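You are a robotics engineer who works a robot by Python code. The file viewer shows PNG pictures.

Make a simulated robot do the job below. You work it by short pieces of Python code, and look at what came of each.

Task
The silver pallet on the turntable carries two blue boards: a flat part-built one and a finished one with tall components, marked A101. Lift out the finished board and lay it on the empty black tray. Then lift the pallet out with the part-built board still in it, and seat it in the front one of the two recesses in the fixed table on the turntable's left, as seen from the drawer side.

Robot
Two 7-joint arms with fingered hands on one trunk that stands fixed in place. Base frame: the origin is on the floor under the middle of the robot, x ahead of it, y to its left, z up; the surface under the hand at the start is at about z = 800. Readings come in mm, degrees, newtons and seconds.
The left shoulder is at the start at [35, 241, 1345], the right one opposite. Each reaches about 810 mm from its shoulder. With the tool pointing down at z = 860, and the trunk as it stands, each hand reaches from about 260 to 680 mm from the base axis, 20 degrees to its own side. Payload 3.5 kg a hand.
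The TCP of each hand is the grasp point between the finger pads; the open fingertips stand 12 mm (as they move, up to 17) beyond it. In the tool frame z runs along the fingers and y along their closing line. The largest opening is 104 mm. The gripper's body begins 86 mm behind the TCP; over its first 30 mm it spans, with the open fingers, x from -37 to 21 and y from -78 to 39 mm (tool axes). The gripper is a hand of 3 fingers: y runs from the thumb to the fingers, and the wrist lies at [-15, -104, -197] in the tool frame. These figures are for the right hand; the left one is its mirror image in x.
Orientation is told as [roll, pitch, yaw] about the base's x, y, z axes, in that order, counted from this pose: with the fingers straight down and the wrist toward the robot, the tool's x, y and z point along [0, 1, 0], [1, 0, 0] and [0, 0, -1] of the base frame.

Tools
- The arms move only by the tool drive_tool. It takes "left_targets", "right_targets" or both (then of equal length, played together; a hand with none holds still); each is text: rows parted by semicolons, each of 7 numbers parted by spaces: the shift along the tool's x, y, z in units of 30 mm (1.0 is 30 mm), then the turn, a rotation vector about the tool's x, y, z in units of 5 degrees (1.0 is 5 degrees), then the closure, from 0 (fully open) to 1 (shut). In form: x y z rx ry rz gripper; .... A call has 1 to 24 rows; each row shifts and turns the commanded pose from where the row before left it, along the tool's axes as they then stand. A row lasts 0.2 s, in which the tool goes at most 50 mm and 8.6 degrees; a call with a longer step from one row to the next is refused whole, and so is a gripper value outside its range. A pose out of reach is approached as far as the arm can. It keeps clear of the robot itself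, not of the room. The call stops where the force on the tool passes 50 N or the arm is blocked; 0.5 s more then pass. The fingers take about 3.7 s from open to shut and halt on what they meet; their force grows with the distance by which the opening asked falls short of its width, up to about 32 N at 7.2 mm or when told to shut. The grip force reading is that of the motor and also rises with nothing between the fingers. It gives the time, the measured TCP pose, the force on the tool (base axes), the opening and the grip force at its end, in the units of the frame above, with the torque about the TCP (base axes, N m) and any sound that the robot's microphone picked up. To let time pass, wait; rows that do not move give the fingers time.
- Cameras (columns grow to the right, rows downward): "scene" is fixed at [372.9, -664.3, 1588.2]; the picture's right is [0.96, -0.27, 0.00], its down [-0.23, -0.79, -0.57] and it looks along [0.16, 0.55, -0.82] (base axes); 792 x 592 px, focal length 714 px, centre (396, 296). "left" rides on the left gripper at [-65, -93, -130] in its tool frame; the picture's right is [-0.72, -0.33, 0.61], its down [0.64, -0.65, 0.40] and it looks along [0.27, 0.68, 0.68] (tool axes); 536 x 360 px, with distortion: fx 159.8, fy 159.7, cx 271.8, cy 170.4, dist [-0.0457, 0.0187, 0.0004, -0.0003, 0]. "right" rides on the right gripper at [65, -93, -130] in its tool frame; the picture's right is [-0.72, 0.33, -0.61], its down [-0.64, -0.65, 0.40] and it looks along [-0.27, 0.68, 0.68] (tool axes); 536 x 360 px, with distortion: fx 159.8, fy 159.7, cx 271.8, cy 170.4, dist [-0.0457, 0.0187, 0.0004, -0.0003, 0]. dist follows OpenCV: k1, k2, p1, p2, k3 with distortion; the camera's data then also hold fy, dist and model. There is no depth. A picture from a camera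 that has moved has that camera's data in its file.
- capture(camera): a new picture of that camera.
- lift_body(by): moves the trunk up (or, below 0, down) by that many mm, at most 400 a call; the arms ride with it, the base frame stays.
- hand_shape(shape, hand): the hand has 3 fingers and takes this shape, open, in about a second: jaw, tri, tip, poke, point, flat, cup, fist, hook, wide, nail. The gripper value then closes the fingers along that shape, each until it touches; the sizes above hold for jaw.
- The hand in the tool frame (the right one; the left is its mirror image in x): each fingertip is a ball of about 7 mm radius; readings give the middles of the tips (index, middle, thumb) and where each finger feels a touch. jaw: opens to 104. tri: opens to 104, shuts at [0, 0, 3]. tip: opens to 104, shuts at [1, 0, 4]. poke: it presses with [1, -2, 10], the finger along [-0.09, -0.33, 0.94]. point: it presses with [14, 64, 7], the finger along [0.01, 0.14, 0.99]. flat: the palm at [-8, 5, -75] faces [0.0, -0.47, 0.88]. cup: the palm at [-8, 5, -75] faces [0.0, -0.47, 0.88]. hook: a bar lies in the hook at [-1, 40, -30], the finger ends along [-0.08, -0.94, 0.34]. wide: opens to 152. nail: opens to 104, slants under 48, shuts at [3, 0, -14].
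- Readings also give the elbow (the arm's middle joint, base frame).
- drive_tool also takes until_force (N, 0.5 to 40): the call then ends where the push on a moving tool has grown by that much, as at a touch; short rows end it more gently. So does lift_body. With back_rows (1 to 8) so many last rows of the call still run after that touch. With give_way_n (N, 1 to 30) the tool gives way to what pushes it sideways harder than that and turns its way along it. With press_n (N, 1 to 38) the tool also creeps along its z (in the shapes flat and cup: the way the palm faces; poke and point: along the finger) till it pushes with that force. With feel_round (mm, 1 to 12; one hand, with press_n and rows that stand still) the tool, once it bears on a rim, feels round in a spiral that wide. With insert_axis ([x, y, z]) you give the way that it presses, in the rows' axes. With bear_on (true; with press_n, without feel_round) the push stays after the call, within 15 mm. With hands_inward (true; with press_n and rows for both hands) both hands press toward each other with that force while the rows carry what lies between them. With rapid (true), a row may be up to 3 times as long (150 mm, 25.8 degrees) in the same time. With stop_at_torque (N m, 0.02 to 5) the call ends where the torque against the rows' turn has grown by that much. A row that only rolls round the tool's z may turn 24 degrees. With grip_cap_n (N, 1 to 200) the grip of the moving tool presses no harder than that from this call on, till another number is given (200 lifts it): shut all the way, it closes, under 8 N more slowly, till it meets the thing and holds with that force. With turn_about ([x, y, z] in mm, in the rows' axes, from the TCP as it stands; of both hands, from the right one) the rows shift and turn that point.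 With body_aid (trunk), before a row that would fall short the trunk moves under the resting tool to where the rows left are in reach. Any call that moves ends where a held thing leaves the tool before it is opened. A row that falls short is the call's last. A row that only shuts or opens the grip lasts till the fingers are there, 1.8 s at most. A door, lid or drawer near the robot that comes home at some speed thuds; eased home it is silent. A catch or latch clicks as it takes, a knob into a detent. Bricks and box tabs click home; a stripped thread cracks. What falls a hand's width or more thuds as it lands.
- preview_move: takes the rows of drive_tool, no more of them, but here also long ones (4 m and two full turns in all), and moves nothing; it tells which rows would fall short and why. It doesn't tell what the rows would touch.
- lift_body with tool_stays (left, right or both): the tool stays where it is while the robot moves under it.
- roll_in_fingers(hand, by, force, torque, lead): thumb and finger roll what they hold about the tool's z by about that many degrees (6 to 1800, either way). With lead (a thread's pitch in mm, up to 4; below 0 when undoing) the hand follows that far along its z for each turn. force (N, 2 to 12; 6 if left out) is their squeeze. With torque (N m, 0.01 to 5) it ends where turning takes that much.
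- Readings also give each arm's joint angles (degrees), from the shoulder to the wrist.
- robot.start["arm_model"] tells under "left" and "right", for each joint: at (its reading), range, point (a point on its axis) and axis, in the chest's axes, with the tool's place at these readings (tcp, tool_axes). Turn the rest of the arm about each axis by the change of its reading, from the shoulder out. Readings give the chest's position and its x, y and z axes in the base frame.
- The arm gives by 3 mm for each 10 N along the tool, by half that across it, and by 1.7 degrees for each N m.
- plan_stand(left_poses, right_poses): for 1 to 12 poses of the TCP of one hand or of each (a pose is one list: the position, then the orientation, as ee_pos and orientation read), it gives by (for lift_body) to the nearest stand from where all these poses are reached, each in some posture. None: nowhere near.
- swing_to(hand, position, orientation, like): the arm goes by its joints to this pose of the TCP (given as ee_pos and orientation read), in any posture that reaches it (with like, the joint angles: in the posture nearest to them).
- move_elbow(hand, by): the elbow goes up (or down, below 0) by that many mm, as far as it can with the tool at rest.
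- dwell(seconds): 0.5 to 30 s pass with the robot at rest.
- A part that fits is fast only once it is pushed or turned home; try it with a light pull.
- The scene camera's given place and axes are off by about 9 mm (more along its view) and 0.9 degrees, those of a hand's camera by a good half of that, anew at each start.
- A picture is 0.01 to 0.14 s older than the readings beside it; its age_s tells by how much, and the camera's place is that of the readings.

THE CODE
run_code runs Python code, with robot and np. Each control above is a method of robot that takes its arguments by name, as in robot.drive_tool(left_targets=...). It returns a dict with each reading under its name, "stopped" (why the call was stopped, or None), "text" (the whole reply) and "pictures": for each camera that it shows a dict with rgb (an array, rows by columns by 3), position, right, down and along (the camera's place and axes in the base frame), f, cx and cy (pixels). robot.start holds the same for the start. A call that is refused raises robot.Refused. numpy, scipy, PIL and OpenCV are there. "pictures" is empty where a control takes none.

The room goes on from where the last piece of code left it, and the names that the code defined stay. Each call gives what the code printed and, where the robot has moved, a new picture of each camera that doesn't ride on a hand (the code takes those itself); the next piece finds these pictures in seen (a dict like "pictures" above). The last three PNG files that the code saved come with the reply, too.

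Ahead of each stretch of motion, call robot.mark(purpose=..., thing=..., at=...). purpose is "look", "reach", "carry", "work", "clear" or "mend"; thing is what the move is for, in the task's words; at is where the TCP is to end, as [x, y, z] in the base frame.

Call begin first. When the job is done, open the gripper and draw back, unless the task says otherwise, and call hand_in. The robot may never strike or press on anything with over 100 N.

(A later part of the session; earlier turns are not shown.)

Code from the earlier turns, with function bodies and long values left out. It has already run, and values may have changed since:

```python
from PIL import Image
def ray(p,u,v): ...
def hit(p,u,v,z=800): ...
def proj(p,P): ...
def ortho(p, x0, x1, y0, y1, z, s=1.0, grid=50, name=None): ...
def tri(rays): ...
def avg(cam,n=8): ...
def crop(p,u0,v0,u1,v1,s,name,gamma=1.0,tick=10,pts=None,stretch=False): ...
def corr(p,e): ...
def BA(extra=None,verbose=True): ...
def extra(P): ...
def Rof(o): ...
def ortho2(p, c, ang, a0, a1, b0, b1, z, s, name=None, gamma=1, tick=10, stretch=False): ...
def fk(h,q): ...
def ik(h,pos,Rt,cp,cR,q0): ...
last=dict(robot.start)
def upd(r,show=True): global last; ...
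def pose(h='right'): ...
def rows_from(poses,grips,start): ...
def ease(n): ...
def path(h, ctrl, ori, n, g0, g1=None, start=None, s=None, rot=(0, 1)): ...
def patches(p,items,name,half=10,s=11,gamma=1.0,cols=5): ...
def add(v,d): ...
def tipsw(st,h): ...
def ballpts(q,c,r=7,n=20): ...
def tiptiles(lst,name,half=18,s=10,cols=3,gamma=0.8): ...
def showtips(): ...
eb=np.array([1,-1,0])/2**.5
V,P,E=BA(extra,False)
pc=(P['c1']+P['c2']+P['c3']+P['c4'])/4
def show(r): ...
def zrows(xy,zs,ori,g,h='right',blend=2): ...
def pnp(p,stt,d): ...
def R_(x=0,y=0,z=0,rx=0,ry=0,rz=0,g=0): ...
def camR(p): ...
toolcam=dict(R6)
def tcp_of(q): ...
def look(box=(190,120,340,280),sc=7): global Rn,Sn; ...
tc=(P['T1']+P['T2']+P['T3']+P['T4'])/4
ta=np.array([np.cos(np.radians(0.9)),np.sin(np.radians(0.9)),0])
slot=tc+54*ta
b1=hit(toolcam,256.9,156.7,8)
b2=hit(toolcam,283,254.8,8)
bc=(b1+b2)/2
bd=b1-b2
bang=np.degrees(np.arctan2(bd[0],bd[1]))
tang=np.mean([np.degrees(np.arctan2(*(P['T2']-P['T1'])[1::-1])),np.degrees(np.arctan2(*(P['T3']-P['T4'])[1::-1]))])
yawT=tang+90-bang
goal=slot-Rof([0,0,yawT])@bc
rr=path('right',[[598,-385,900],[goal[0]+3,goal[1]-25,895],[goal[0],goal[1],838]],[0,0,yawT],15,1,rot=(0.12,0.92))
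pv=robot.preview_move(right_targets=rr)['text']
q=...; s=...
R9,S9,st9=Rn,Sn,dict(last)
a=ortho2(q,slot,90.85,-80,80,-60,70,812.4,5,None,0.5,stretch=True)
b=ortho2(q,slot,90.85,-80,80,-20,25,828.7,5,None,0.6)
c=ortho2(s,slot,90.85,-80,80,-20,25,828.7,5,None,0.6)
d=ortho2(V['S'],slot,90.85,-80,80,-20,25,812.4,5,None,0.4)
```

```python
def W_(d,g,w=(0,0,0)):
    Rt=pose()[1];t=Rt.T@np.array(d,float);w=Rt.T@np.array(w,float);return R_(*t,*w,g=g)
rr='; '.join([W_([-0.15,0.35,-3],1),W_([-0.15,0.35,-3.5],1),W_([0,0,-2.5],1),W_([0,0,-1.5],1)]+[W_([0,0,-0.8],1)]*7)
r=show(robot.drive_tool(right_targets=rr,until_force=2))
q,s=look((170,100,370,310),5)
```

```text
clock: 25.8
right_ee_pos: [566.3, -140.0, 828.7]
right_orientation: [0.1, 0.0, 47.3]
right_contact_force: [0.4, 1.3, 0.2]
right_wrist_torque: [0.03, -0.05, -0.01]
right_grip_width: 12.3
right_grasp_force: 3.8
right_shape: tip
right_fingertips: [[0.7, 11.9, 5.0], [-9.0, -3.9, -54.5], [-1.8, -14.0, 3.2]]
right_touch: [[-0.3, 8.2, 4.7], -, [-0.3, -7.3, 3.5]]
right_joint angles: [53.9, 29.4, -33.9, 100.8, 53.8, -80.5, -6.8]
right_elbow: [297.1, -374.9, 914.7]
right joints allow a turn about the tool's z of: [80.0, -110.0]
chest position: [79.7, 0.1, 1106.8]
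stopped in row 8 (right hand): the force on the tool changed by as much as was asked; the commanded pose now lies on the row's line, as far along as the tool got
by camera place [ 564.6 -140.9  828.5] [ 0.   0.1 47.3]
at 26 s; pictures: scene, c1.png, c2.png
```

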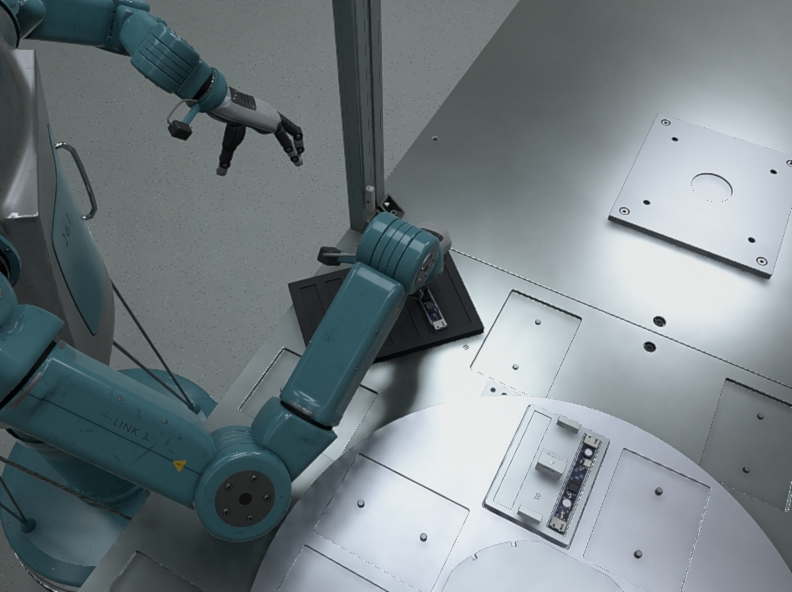

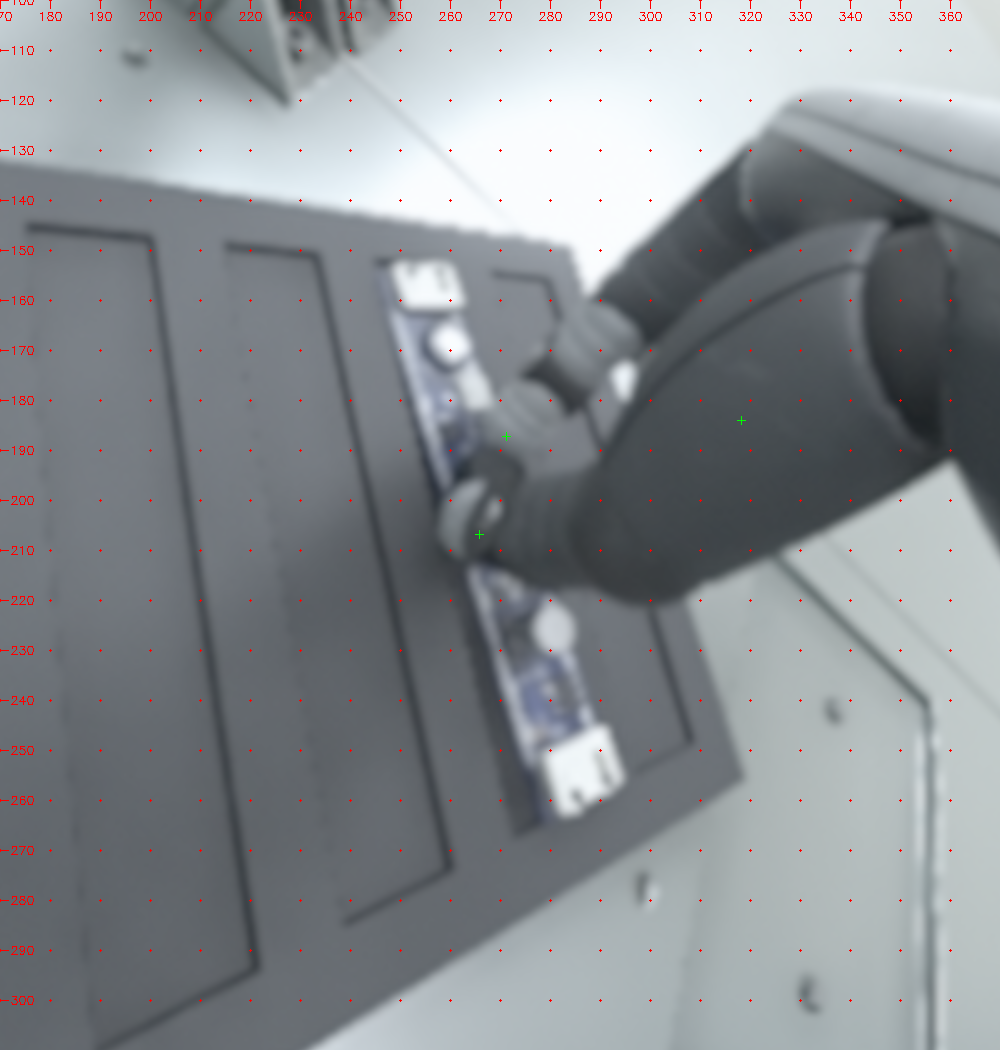

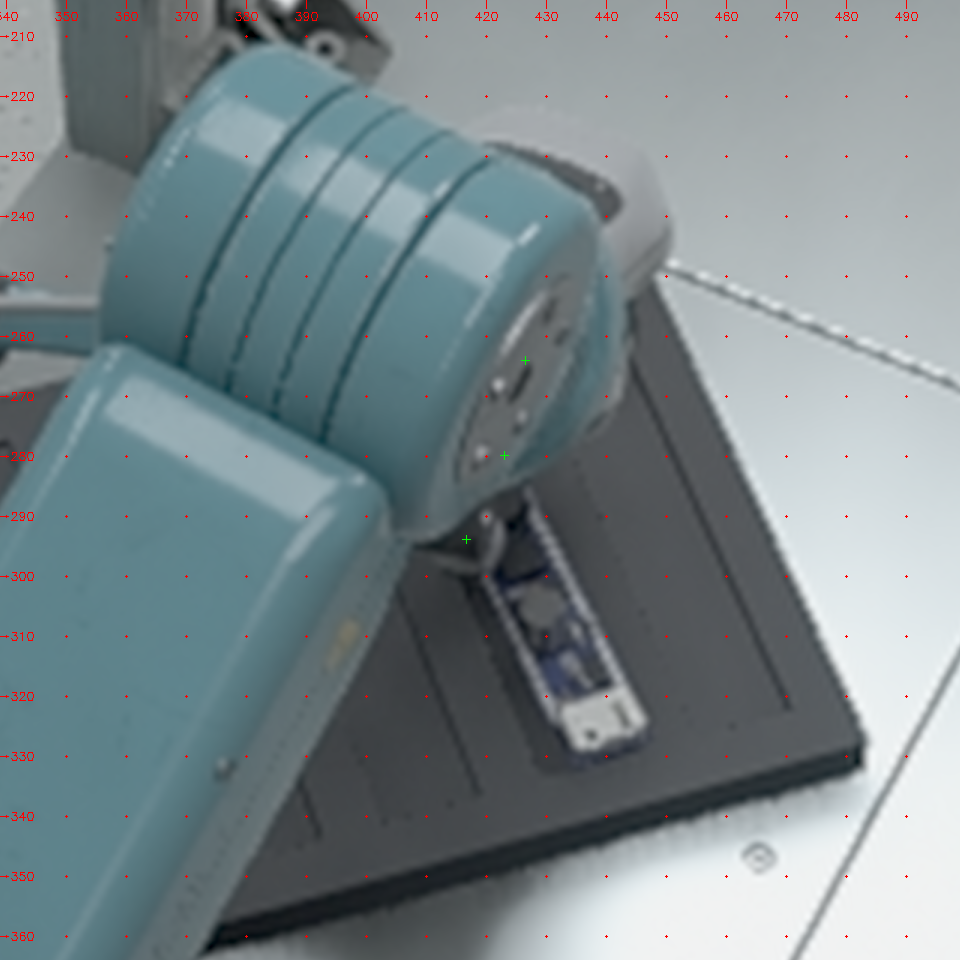

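```python
R10,S10,st10=Rn,Sn,dict(last)
a=ortho2(q,slot,90.85,-80,80,-60,70,812.4,5,None,0.5,stretch=True)
b=ortho2(q,slot,90.85,-80,80,-20,25,820.5,5,None,0.6)
c=ortho2(s,slot,90.85,-80,80,-20,25,820.5,5,None,0.5)
d=ortho2(s,slot,90.85,-80,80,-20,25,812.4,5,None,0.4)
Image.fromarray(np.hstack([a,b,c,d])).save('c1.png')
patches(R10,{**{n:proj(q,P[n]) for n in P},'b1':(255.7,157),'b2':(286.5,254)},'c2.png')
Image.fromarray(np.hstack([crop(p,235,140,305,280,7,None,0.6) for p in (R9,R10)])).save('c3.png')
```

```text
at 26 s; pictures: c1.png, c2.png, c3.png
```

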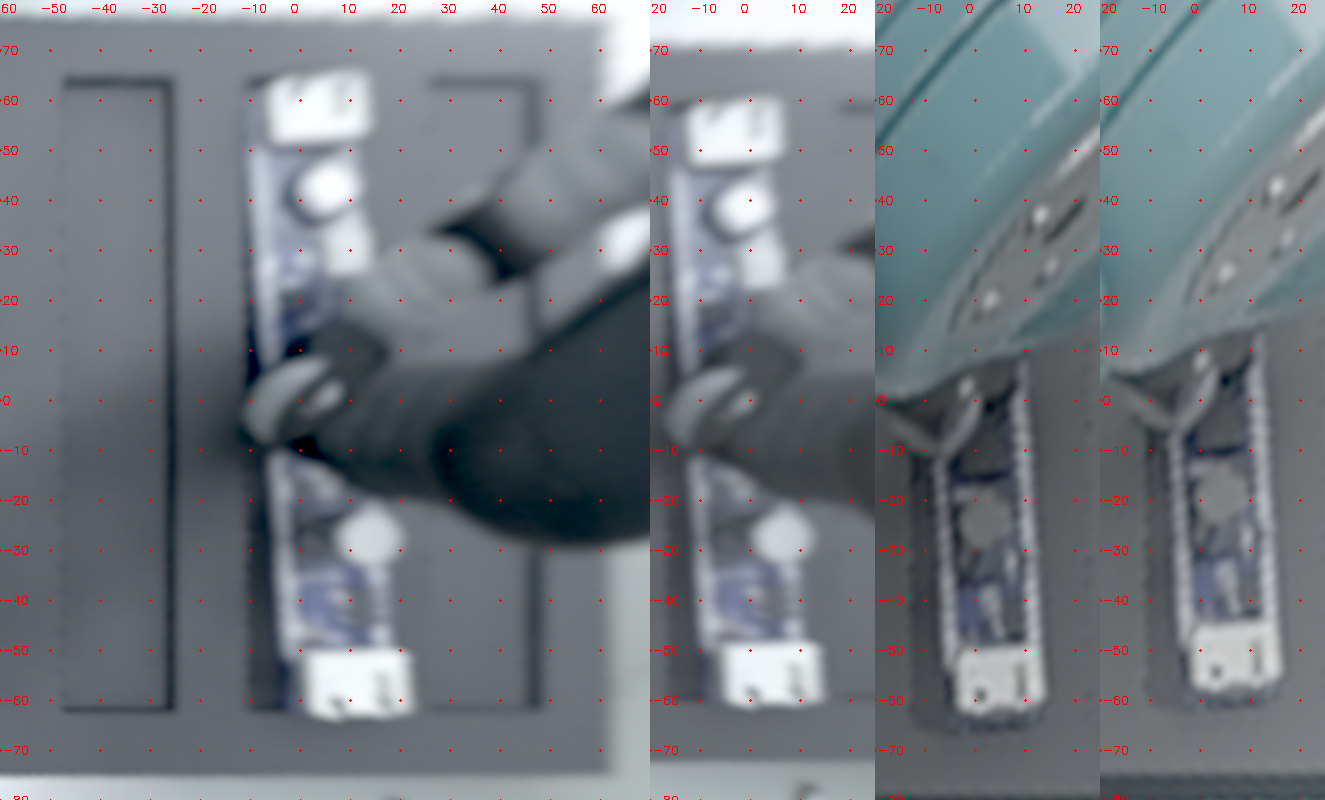

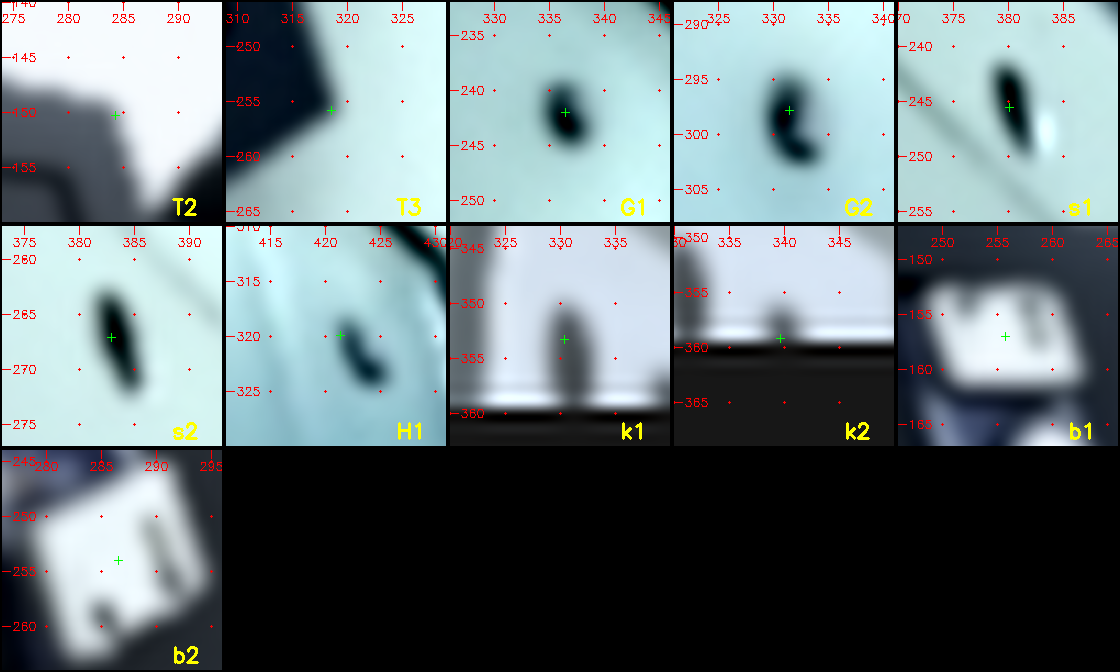

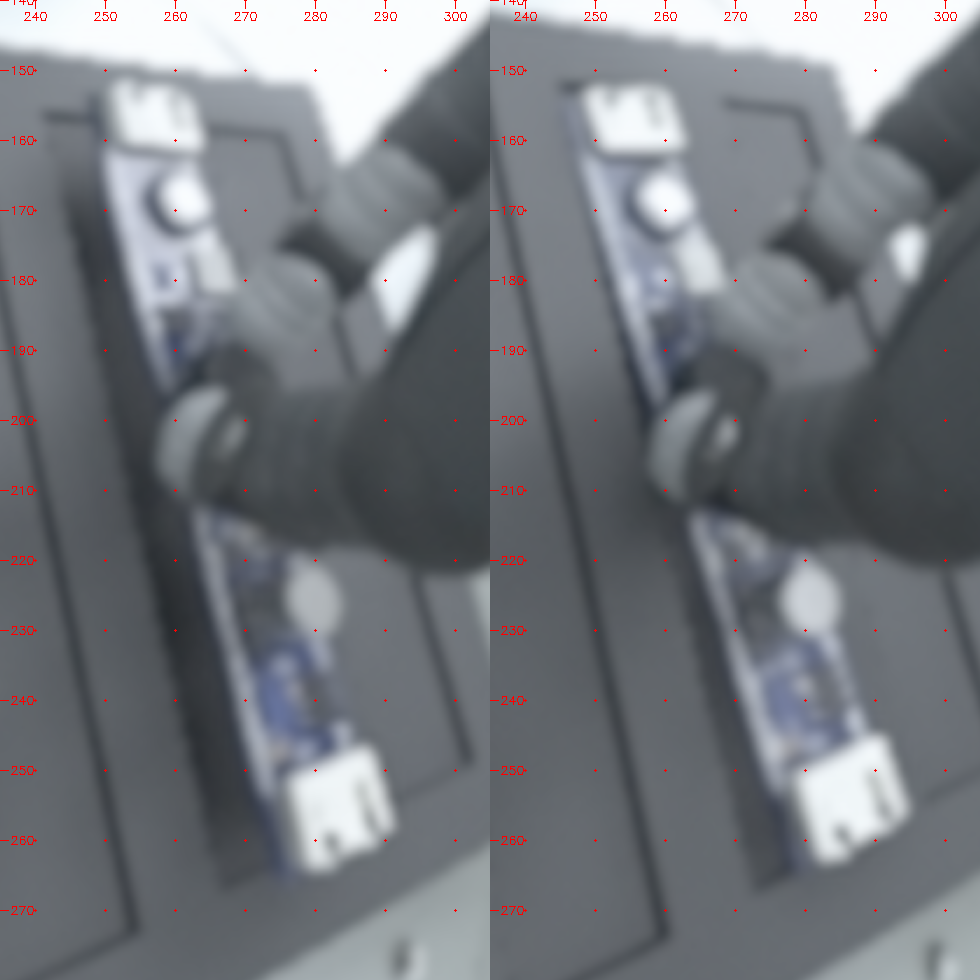

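```python
rr='; '.join([W_([-0.1,0.6,0],1,(0,0,-1.6)),W_([-0.1,0.6,0],1,(0,0,-1.7)),W_([0,0.2,-0.3],1,(0,0,-0.7))]+[W_([0,0,-0.6],1)]*9)
r=show(robot.drive_tool(right_targets=rr,until_force=2.5))
q,s=look((170,100,370,310),5)
def slotview():
    z=pose()[0][2]-8
    a=ortho2(q,slot,90.85,-80,80,-60,70,812.4,5,None,0.5,stretch=True)
    b=ortho2(q,slot,90.85,-80,80,-20,25,z,5,None,0.6)
    c=ortho2(s,slot,90.85,-80,80,-20,25,z,5,None,0.5)
    d=ortho2(s,slot,90.85,-80,80,-20,25,812.4,5,None,0.4)
    Image.fromarray(np.hstack([a,b,c,d])).save('c2.png')
slotview()
```

```text
clock: 27.7
right_ee_pos: [565.8, -140.5, 827.0]
right_orientation: [-0.1, -0.1, 43.1]
right_contact_force: [-0.5, 0.2, 2.3]
right_wrist_torque: [0.04, -0.04, 0.03]
right_grip_width: 13.1
right_grasp_force: 3.9
right_shape: tip
right_fingertips: [[0.7, 11.9, 5.0], [-9.8, -3.3, -55.7], [-0.8, -12.6, 3.0]]
right_touch: [[1.4, 10.8, 6.8], -, [-1.2, -6.7, 4.2]]
right_joint angles: [53.2, 29.1, -33.9, 102.4, 50.4, -80.8, -1.9]
right_elbow: [291.7, -373.5, 910.5]
right joints allow a turn about the tool's z of: [110.0, -120.0]
chest position: [79.6, 0.1, 1106.9]
stopped in row 7 (right hand): the force on the tool changed by as much as was asked; the commanded pose now lies on the row's line, as far along as the tool got
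by camera place [ 564.9 -137.8  826.5] [ 0.1 -0.  43.3]
at 28 s; pictures: scene, c1.png, c2.png
```

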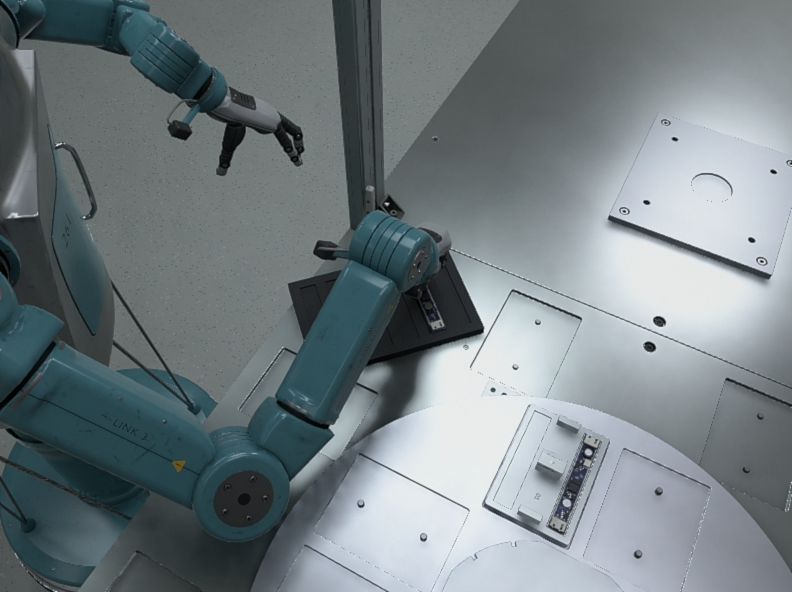

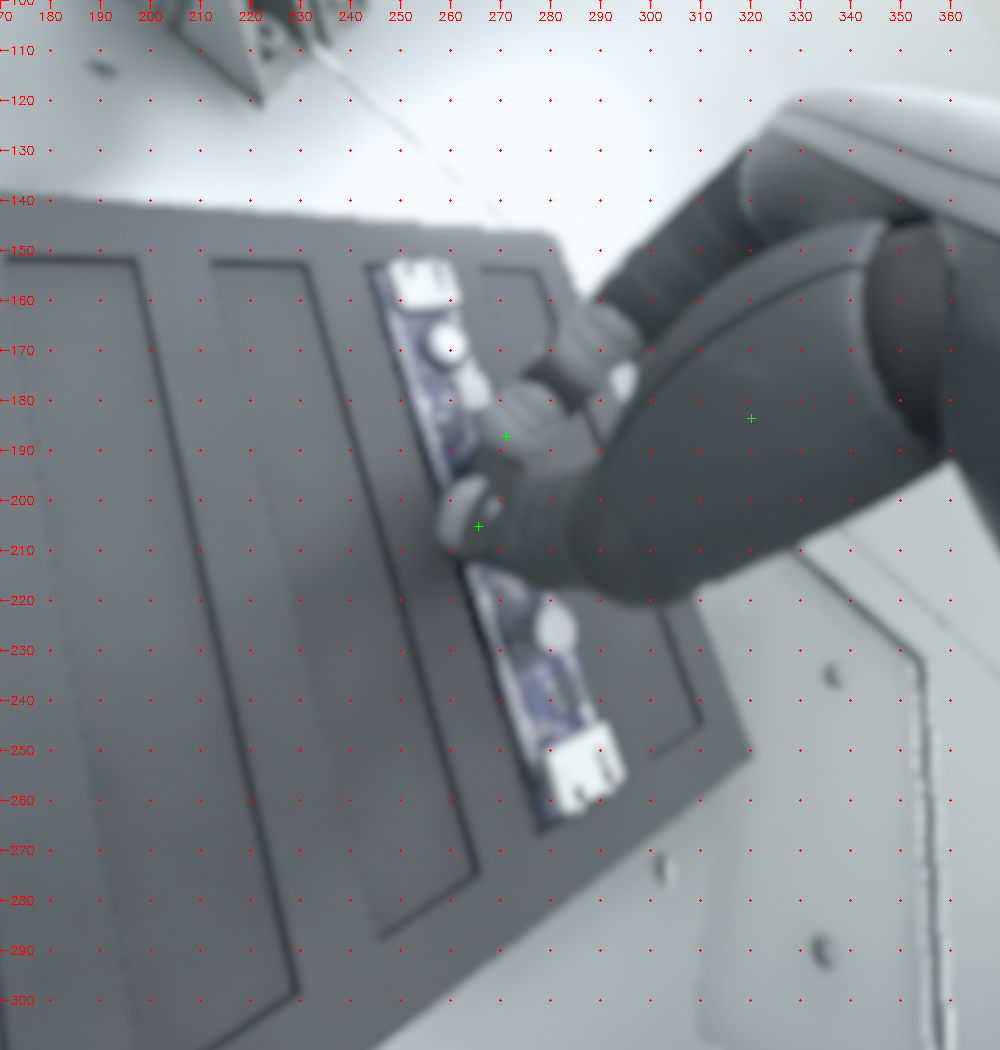

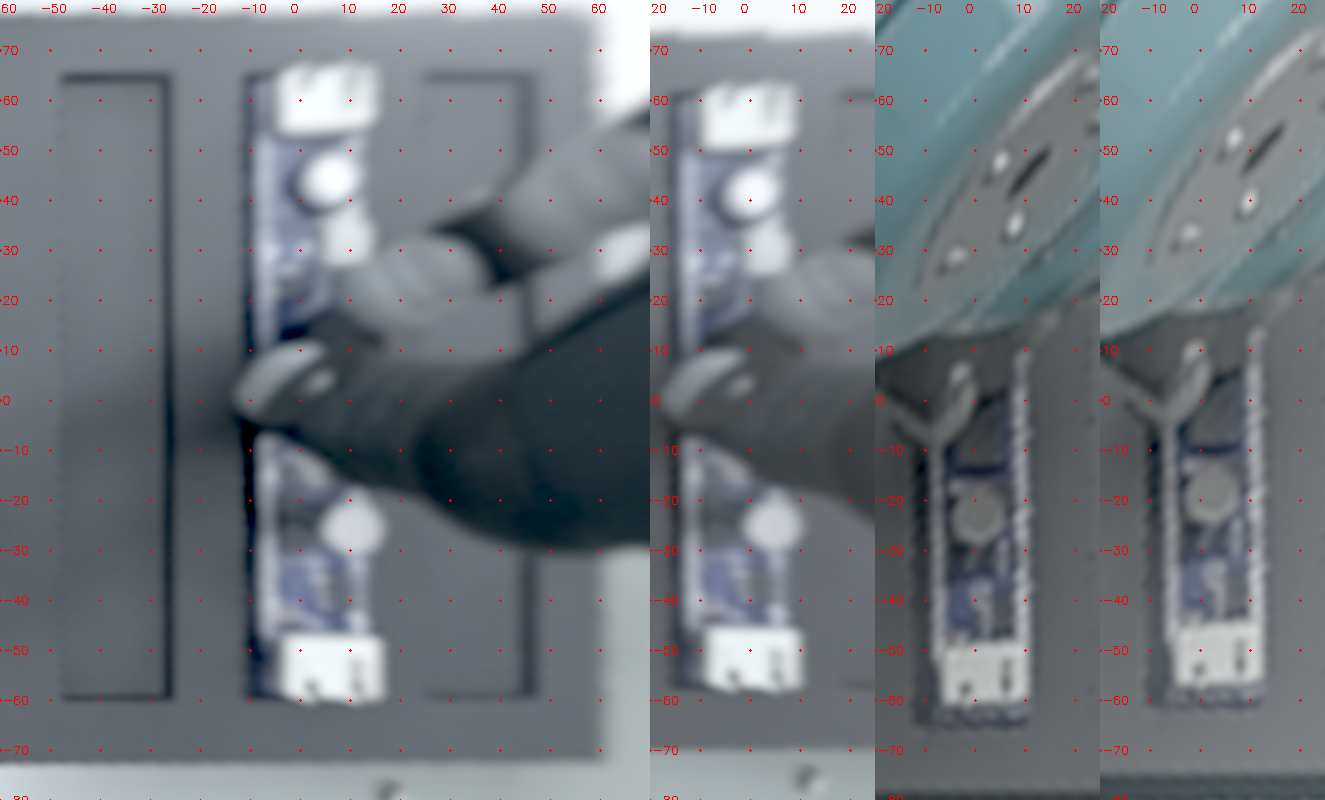

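```python
robot.mark(purpose='clear',thing='finished board A101',at=[578,-195,905])
p0,Rt=pose()
rr='; '.join([R_(z=-0.6,g=0.87),R_(g=0.76),R_(z=-1,g=0.72)])+'; '+path('right',[[p0[0],p0[1],885],[578,-195,905]],[0,0,45],7,0.72,0.4,start=(p0+[0,0,1.6],Rt))
r=show(robot.drive_tool(right_targets=rr))
q,s=look((120,60,400,330),4)
R11,S11,st11=Rn,Sn,dict(last)
a=ortho2(s,slot,90.85,-85,85,-60,70,812.4,5,None,0.45)
b=ortho2(s,pc,45,-85,85,-60,60,830,5,None,1.2)
Image.fromarray(np.hstack([a,b])).save('c2.png')
```

```text
clock: 30.9
right_ee_pos: [578.1, -194.4, 903.7]
right_orientation: [0.2, 0.1, 45.2]
right_contact_force: [-0.4, -0.1, 0.7]
right_wrist_torque: [0.02, -0.03, 0.03]
right_grip_width: 60.1
right_grasp_force: 0.1
right_shape: tip
right_fingertips: [[0.1, 37.5, 3.4], [-10.2, -3.8, -48.1], [0.5, -39.3, 3.5]]
right_joint angles: [61.8, 33.9, -27.7, 99.6, 62.0, -89.2, -7.6]
right_elbow: [309.5, -398.1, 950.3]
right joints allow a turn about the tool's z of: [200.0, -100.0]
chest position: [79.7, -0.0, 1106.8]
by camera place [ 577.9 -196.2  903.2] [ 0.4  0.2 45.3]
at 31 s; pictures: scene, c1.png, c2.png
```

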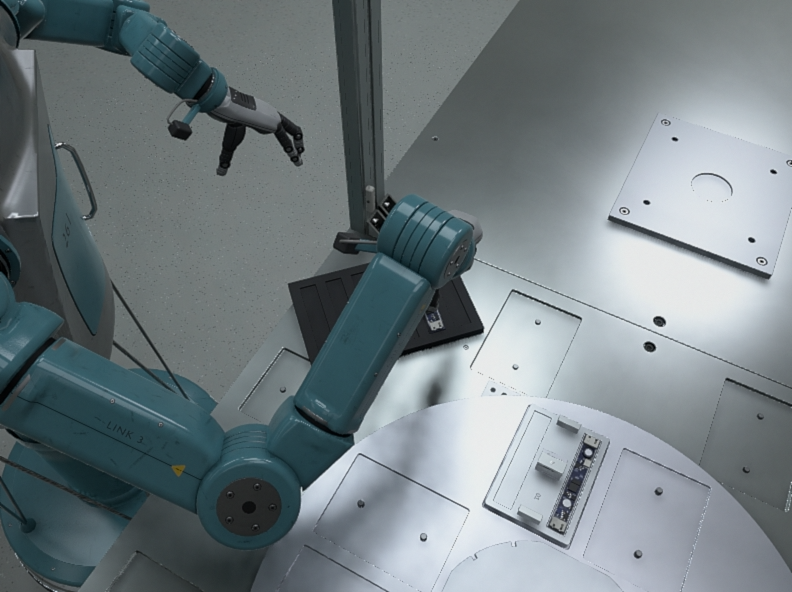

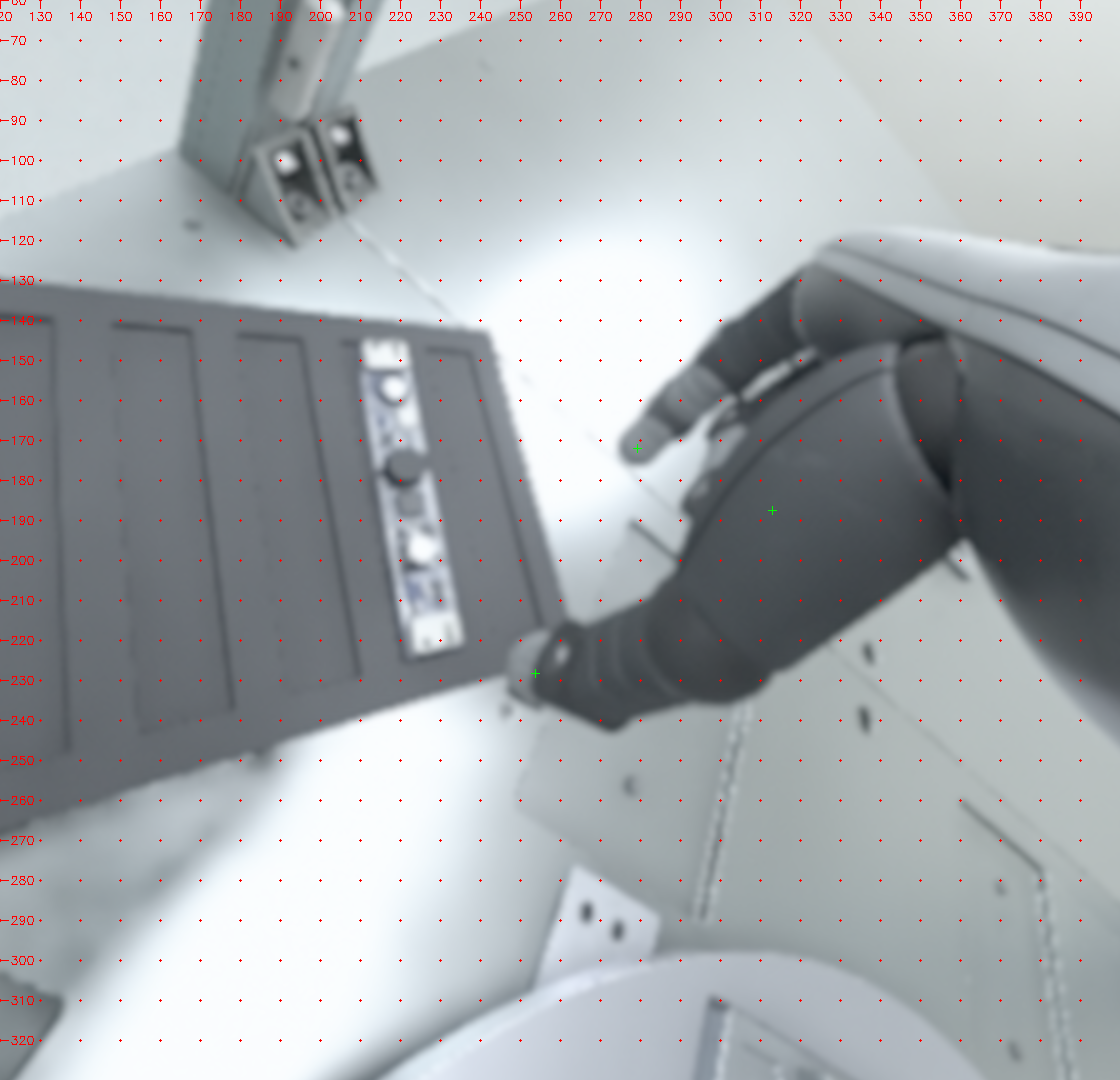

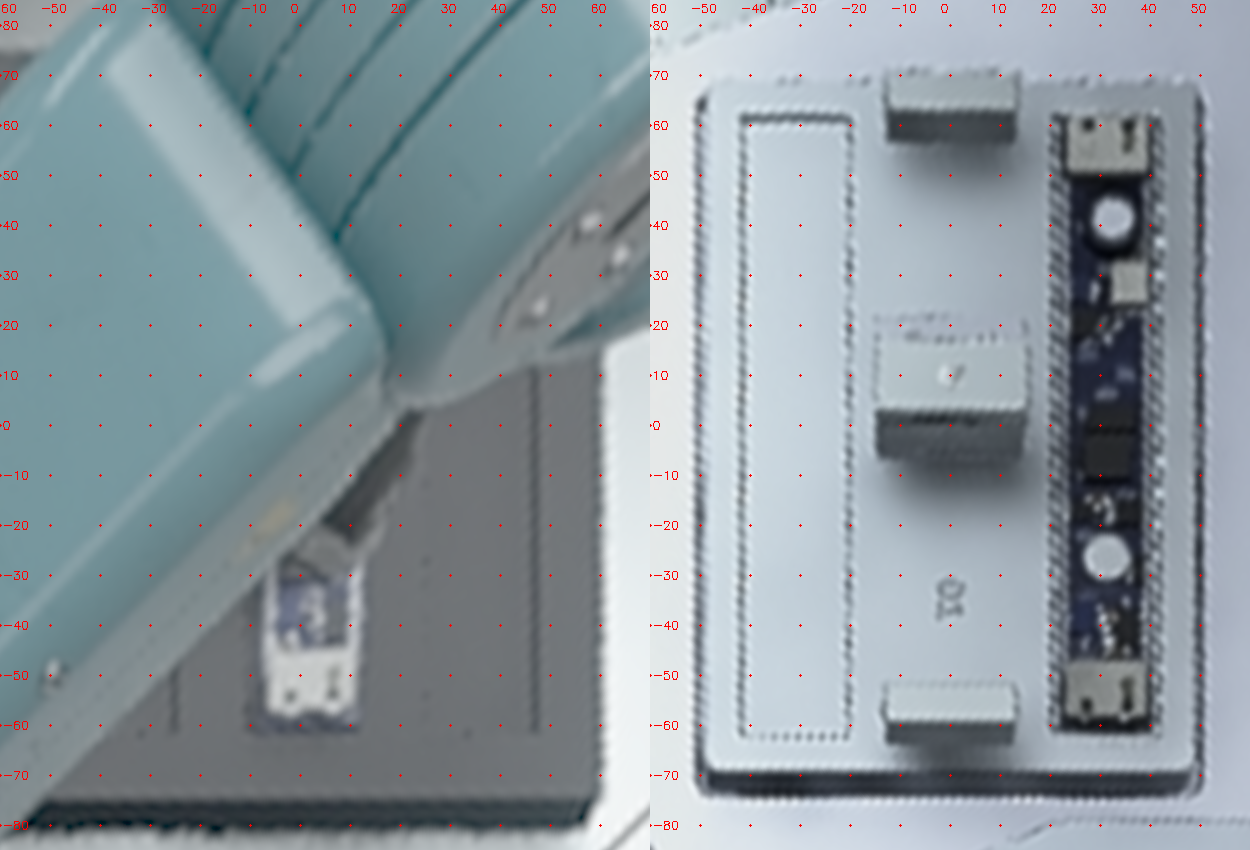

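```python
gc=(P['G1']+P['G2'])/2;print(gc,np.degrees(np.arctan2(*(P['G1']-P['G2'])[1::-1])),np.degrees(np.arctan2(*((P['H1']+P['H2'])/2-gc)[1::-1]))+90)
print('pallet',np.degrees(np.arctan2(*(P['c3']-P['c4']+P['c1']-P['c2'])[1::-1])),np.degrees(np.arctan2(*(P['B1']-P['B2'])[1::-1])),np.degrees(np.arctan2(*((P['B1']+P['B2'])/2-pc)[1::-1]))+90)
a=ortho2(V['S'],gc,45,-100,85,-62,62,799,5,None,1.5)
b=ortho2(q,gc,45,-100,85,-62,62,799,5,None,1.5,stretch=True)
Image.fromarray(np.hstack([a,b])).save('c1.png')
a=ortho2(V['S'],(P['B1']+P['B2'])/2,45,-85,85,-62,62,823,5,None,1.5,stretch=True)
b=ortho2(V['R3'],gc,45,-85,85,-62,62,799,5,None,1.5,stretch=True)
Image.fromarray(np.hstack([a,b])).save('c2.png')
patches(R11,{n:proj(q,P[n]) for n in P},'c3.png')
cp=np.array(last['chest position']);cR=np.array(last['chest axes']).T
qq=np.array(last['right_joint angles'])
for X in ([*pc[:2],890],[*pc[:2],849],[*gc[:2],870],[*gc[:2],822]):
    qq,e,pts=ik('right',np.array(X),Rof([0,0,45]),cp,cR,qq);print(qq.round(),round(e,2),pts[3].round(),np.linalg.norm(pts[5]-pts[1]).round())
```

```text
[ 679.63516267 -249.87116571  794.59427047] 44.77518120005198 45.02588155274046
pallet 44.97417825625981 44.874207941860995 44.94059194879904
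[ 71.  44. -19.  57.  72. -89. -51.] 0.01 [ 303. -443. 1006.] 537.0
[ 66.  43. -19.  56.  72. -84. -54.] 0.0 [ 298. -440.  990.] 540.0
[ 72.  26. -27.  62.  60. -81. -33.] 0.0 [ 351. -362.  984.] 527.0
[ 68.  25. -28.  60.  60. -76. -36.] 0.0 [ 343. -358.  965.] 532.0
at 31 s; pictures: c1.png, c2.png, c3.png
```

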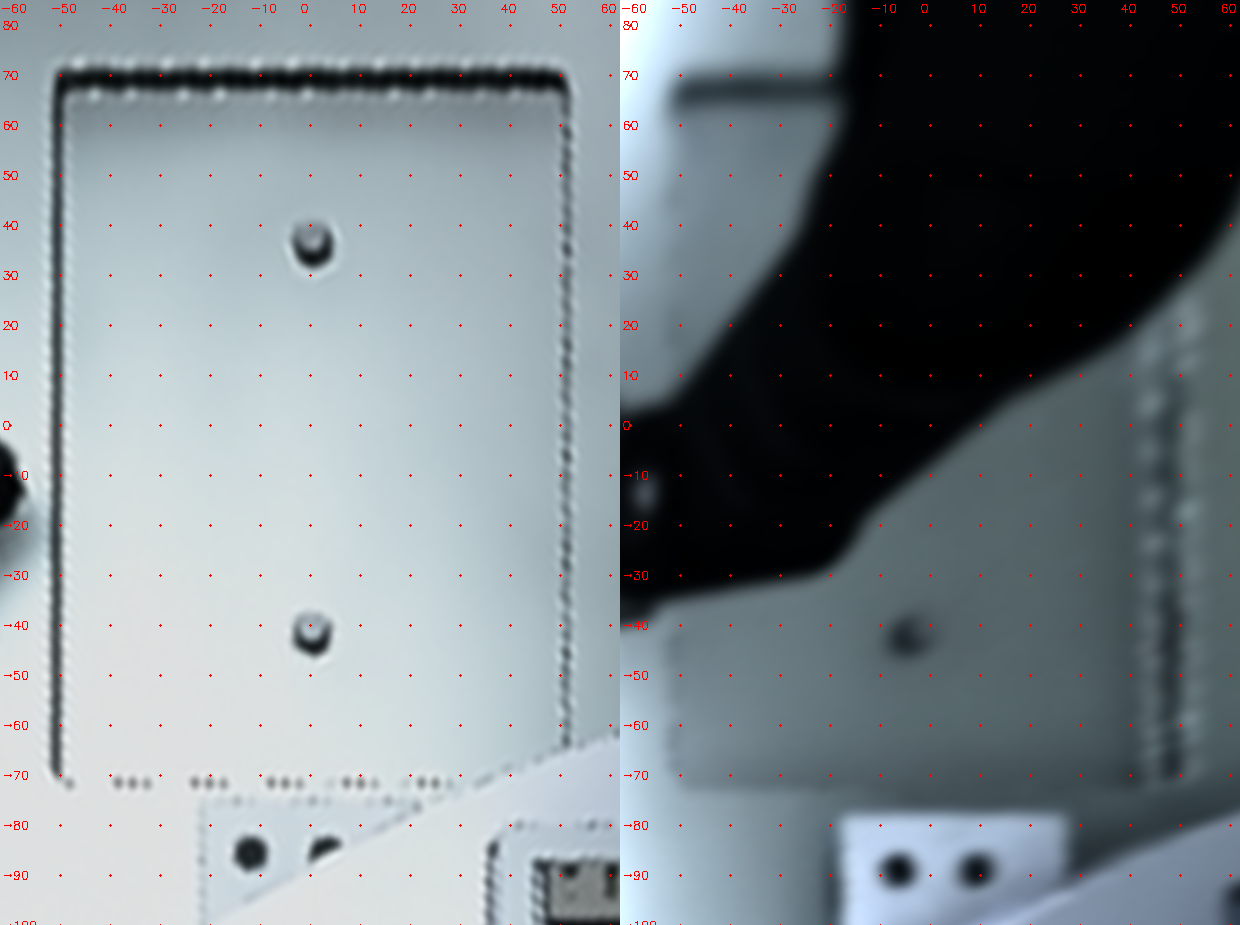

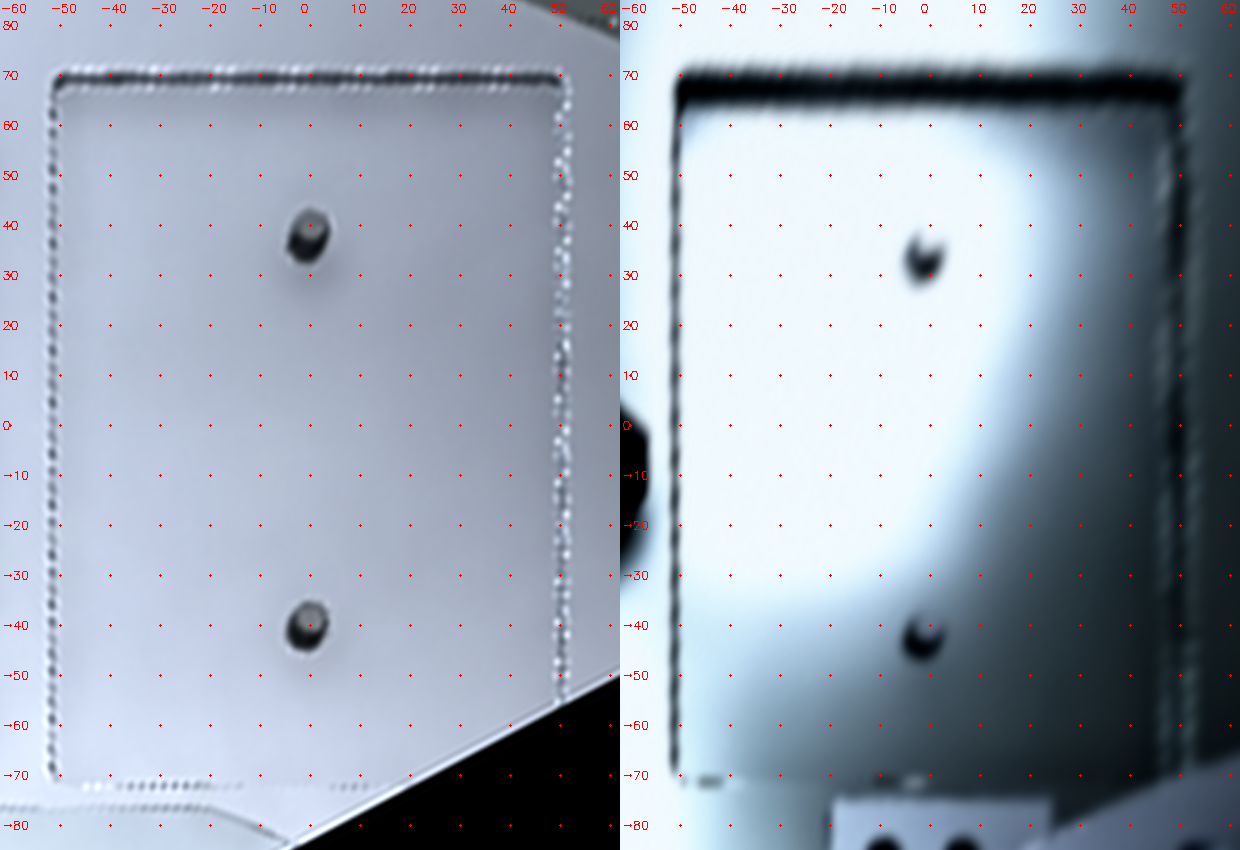

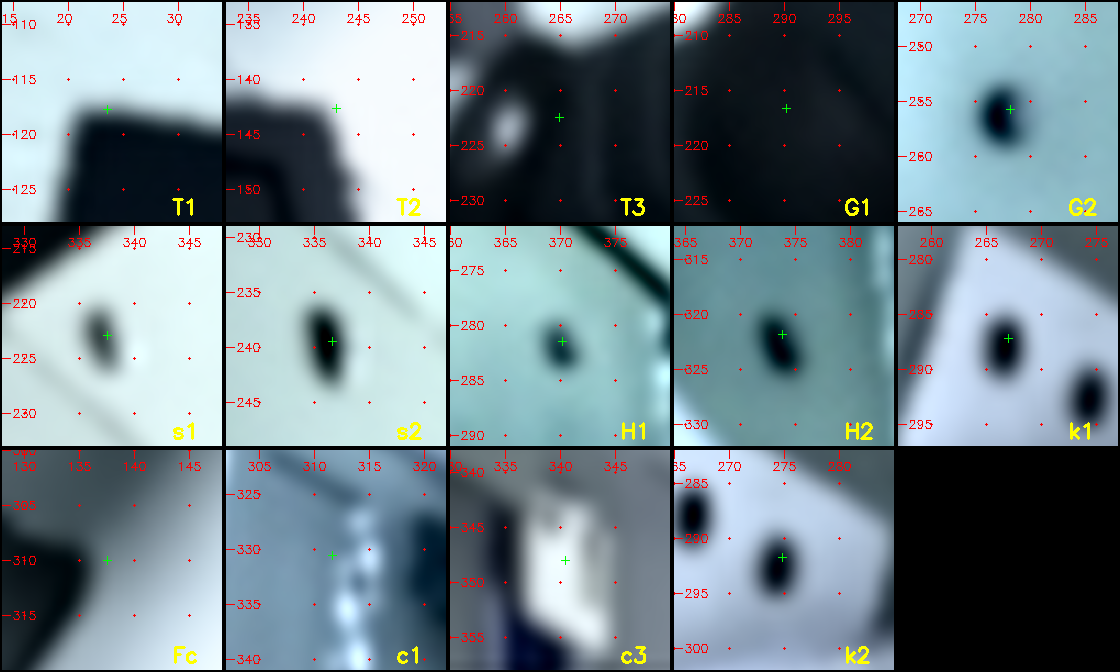

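```python
gp=pc-1.5*eb;gp[2]=849
robot.mark(purpose='reach',thing='silver pallet',at=[float(v) for v in gp])
r=show(robot.hand_shape(shape='jaw',hand='right'))
rr=path('right',[[gp[0]-5,gp[1]+25,915],[gp[0],gp[1],905],gp],[0,0,45],15,0,0.66).split('; ')
gs=np.minimum(0.66,np.arange(1,16)*0.06)
rr='; '.join(' '.join(x.split()[:6]+['%.3f'%g]) for x,g in zip(rr,gs))
pv=robot.preview_move(right_targets=rr)['text'];print(pv)
if pv.startswith('every'):
    r=show(robot.drive_tool(right_targets=rr,grip_cap_n=25))
    q,s=look((170,100,370,310),5)
```

```text
clock: 31.8
right_ee_pos: [578.0, -194.0, 903.5]
right_orientation: [0.2, 0.1, 45.2]
right_contact_force: [0.1, -0.4, 0.1]
right_wrist_torque: [-0.02, 0.02, 0.01]
right_grip_width: 99.8
right_grasp_force: 0.1
right_shape: jaw
right_fingertips: [[6.5, 55.4, 4.2], [-11.4, 52.1, 4.0], [-0.1, -59.2, 2.6]]
right_joint angles: [61.8, 33.8, -27.7, 99.6, 61.9, -89.2, -7.5]
right_elbow: [312.5, -395.3, 949.9]
chest position: [79.7, 0.1, 1106.9]
every row is in reach
right fingertips at the last pose, as now bent (base frame): [[659.0, -384.0, 846.0], [668.0, -399.0, 846.0], [582.0, -470.0, 848.0]]
clock: 35.2
right_ee_pos: [621.4, -427.8, 848.0]
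right_orientation: [0.0, -0.2, 44.8]
right_contact_force: [0.0, -0.4, 0.1]
right_wrist_torque: [-0.03, 0.04, 0.03]
right_grip_width: 33.8
right_grasp_force: 0.1
right_shape: jaw
right_fingertips: [[6.3, 23.5, 3.7], [-11.0, 24.4, 4.4], [-0.5, -25.7, 4.1]]
right_joint angles: [65.5, 43.9, -19.1, 57.1, 73.3, -83.9, -52.7]
right_elbow: [296.7, -443.6, 987.4]
right joints allow a turn about the tool's z of: [170.0, -20.0]
chest position: [79.8, 0.1, 1106.8]
by camera place [ 623.8 -428.3  848.6] [-0.  -0.2 44.8]
at 35 s; pictures: scene, c1.png, c2.png
```

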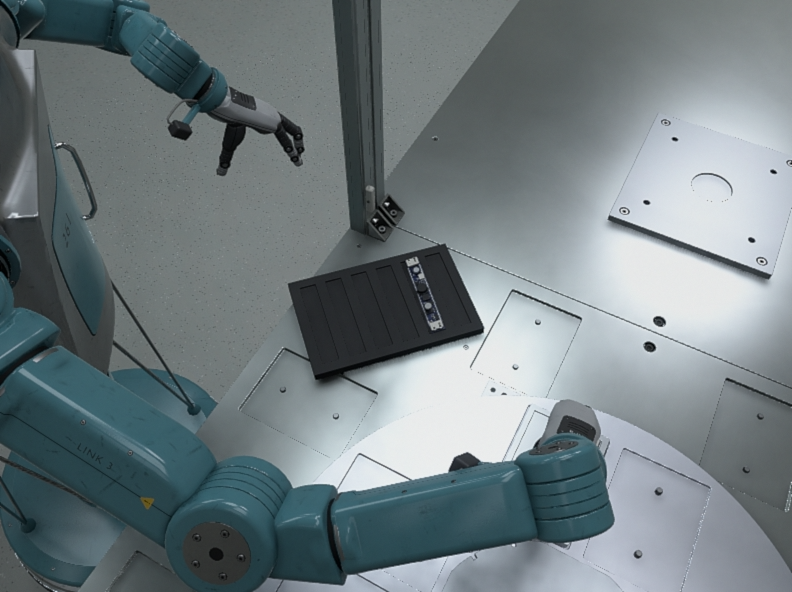

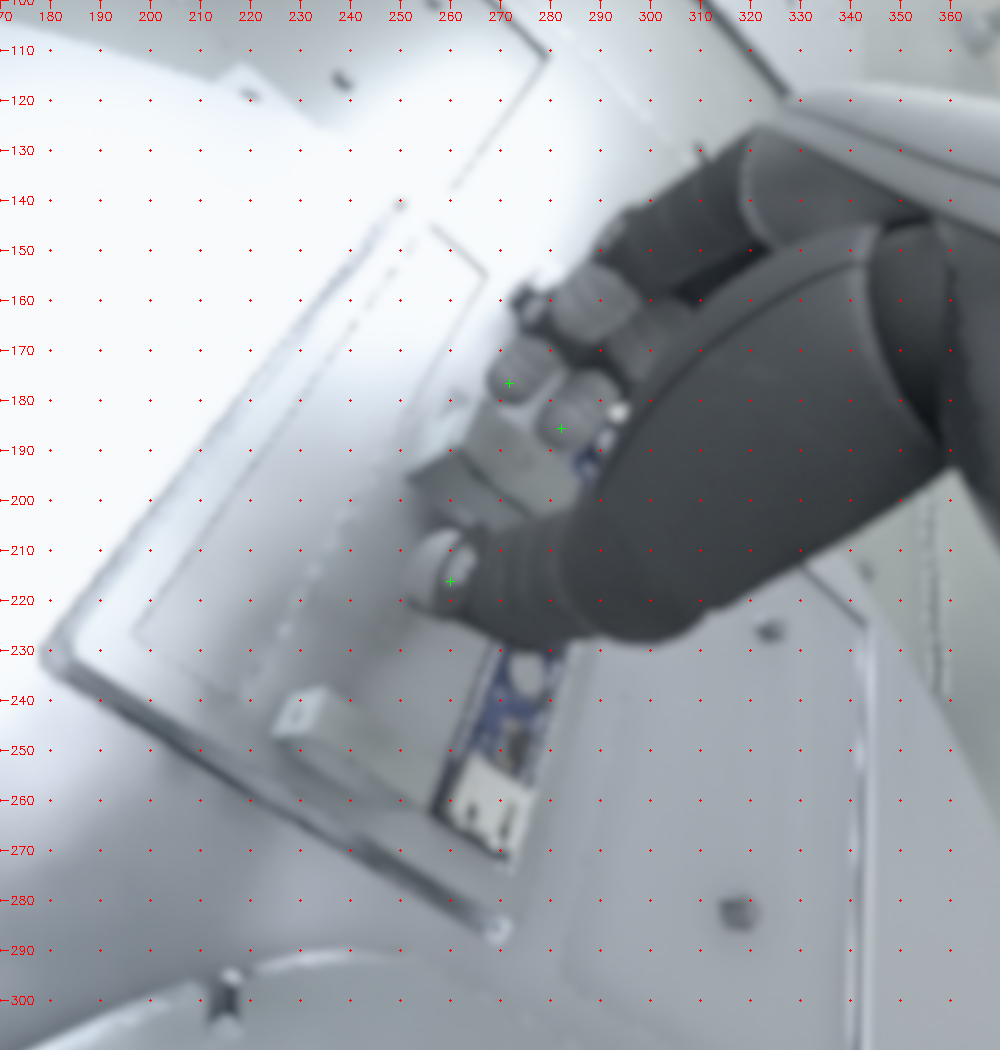

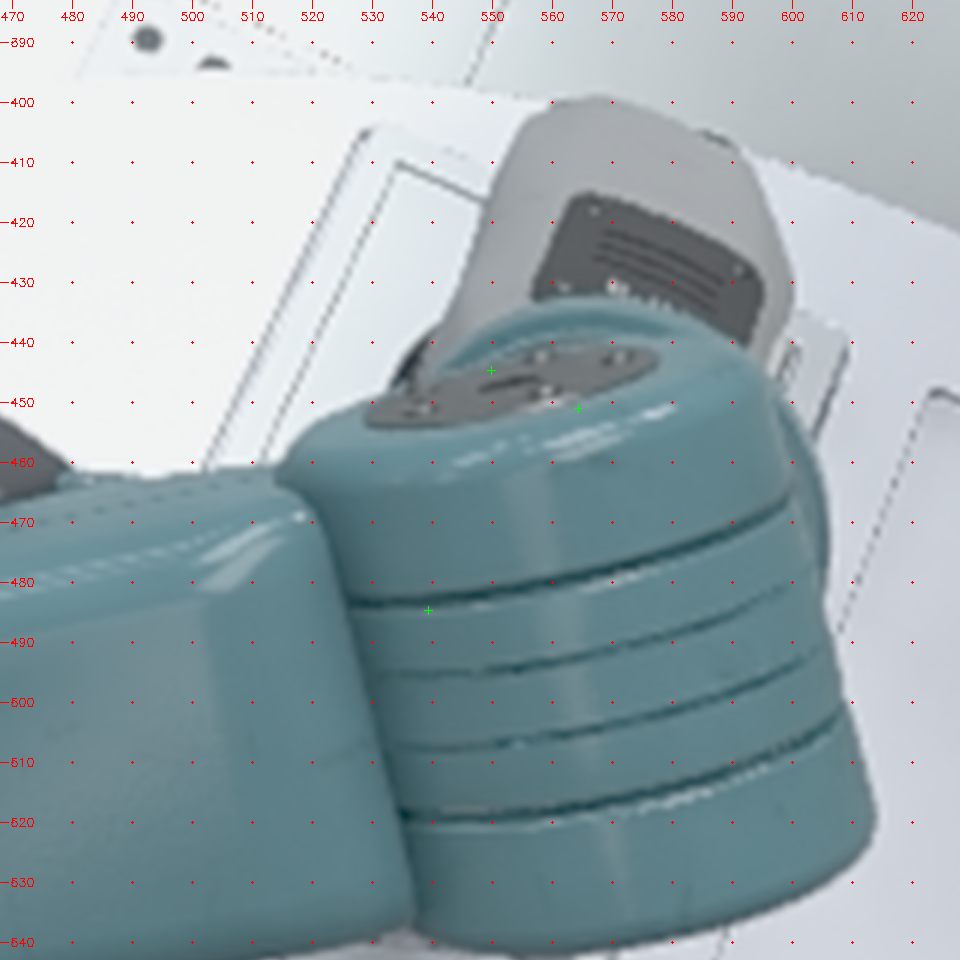

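```python
R12,S12,st12=Rn,Sn,dict(last)
for n,uv,z in [('top near left',(261.7,190),-4),('top far left',(267.3,180.3),-4),('base near left',(251.5,196),18.3),('c4',(268.3,261.3),14.6),('pocket far right',(267.5,155),18.3),('pocket near left',(196.3,226.5),18.3)]: print(n,hit(toolcam,*uv,z).round(1))
patches(R12,{n:proj(q,P[n]) for n in P},'c1.png')
a=ortho2(q,pc,45,-85,85,-62,62,830,5,None,1.0)
b=ortho2(s,slot,90.85,-85,85,-60,70,812.4,5,None,0.45)
Image.fromarray(np.hstack([a,b])).save('c2.png')
```

```text
top near left [13.  -6.4 -4. ]
top far left [12.3  8.  -4. ]
base near left [11.8 -4.4 18.3]
c4 [-32.7 -52.4  14.6]
pocket far right [19.6 62.8 18.3]
pocket near left [ 40.8 -59.8  18.3]
at 35 s; pictures: c1.png, c2.png
```

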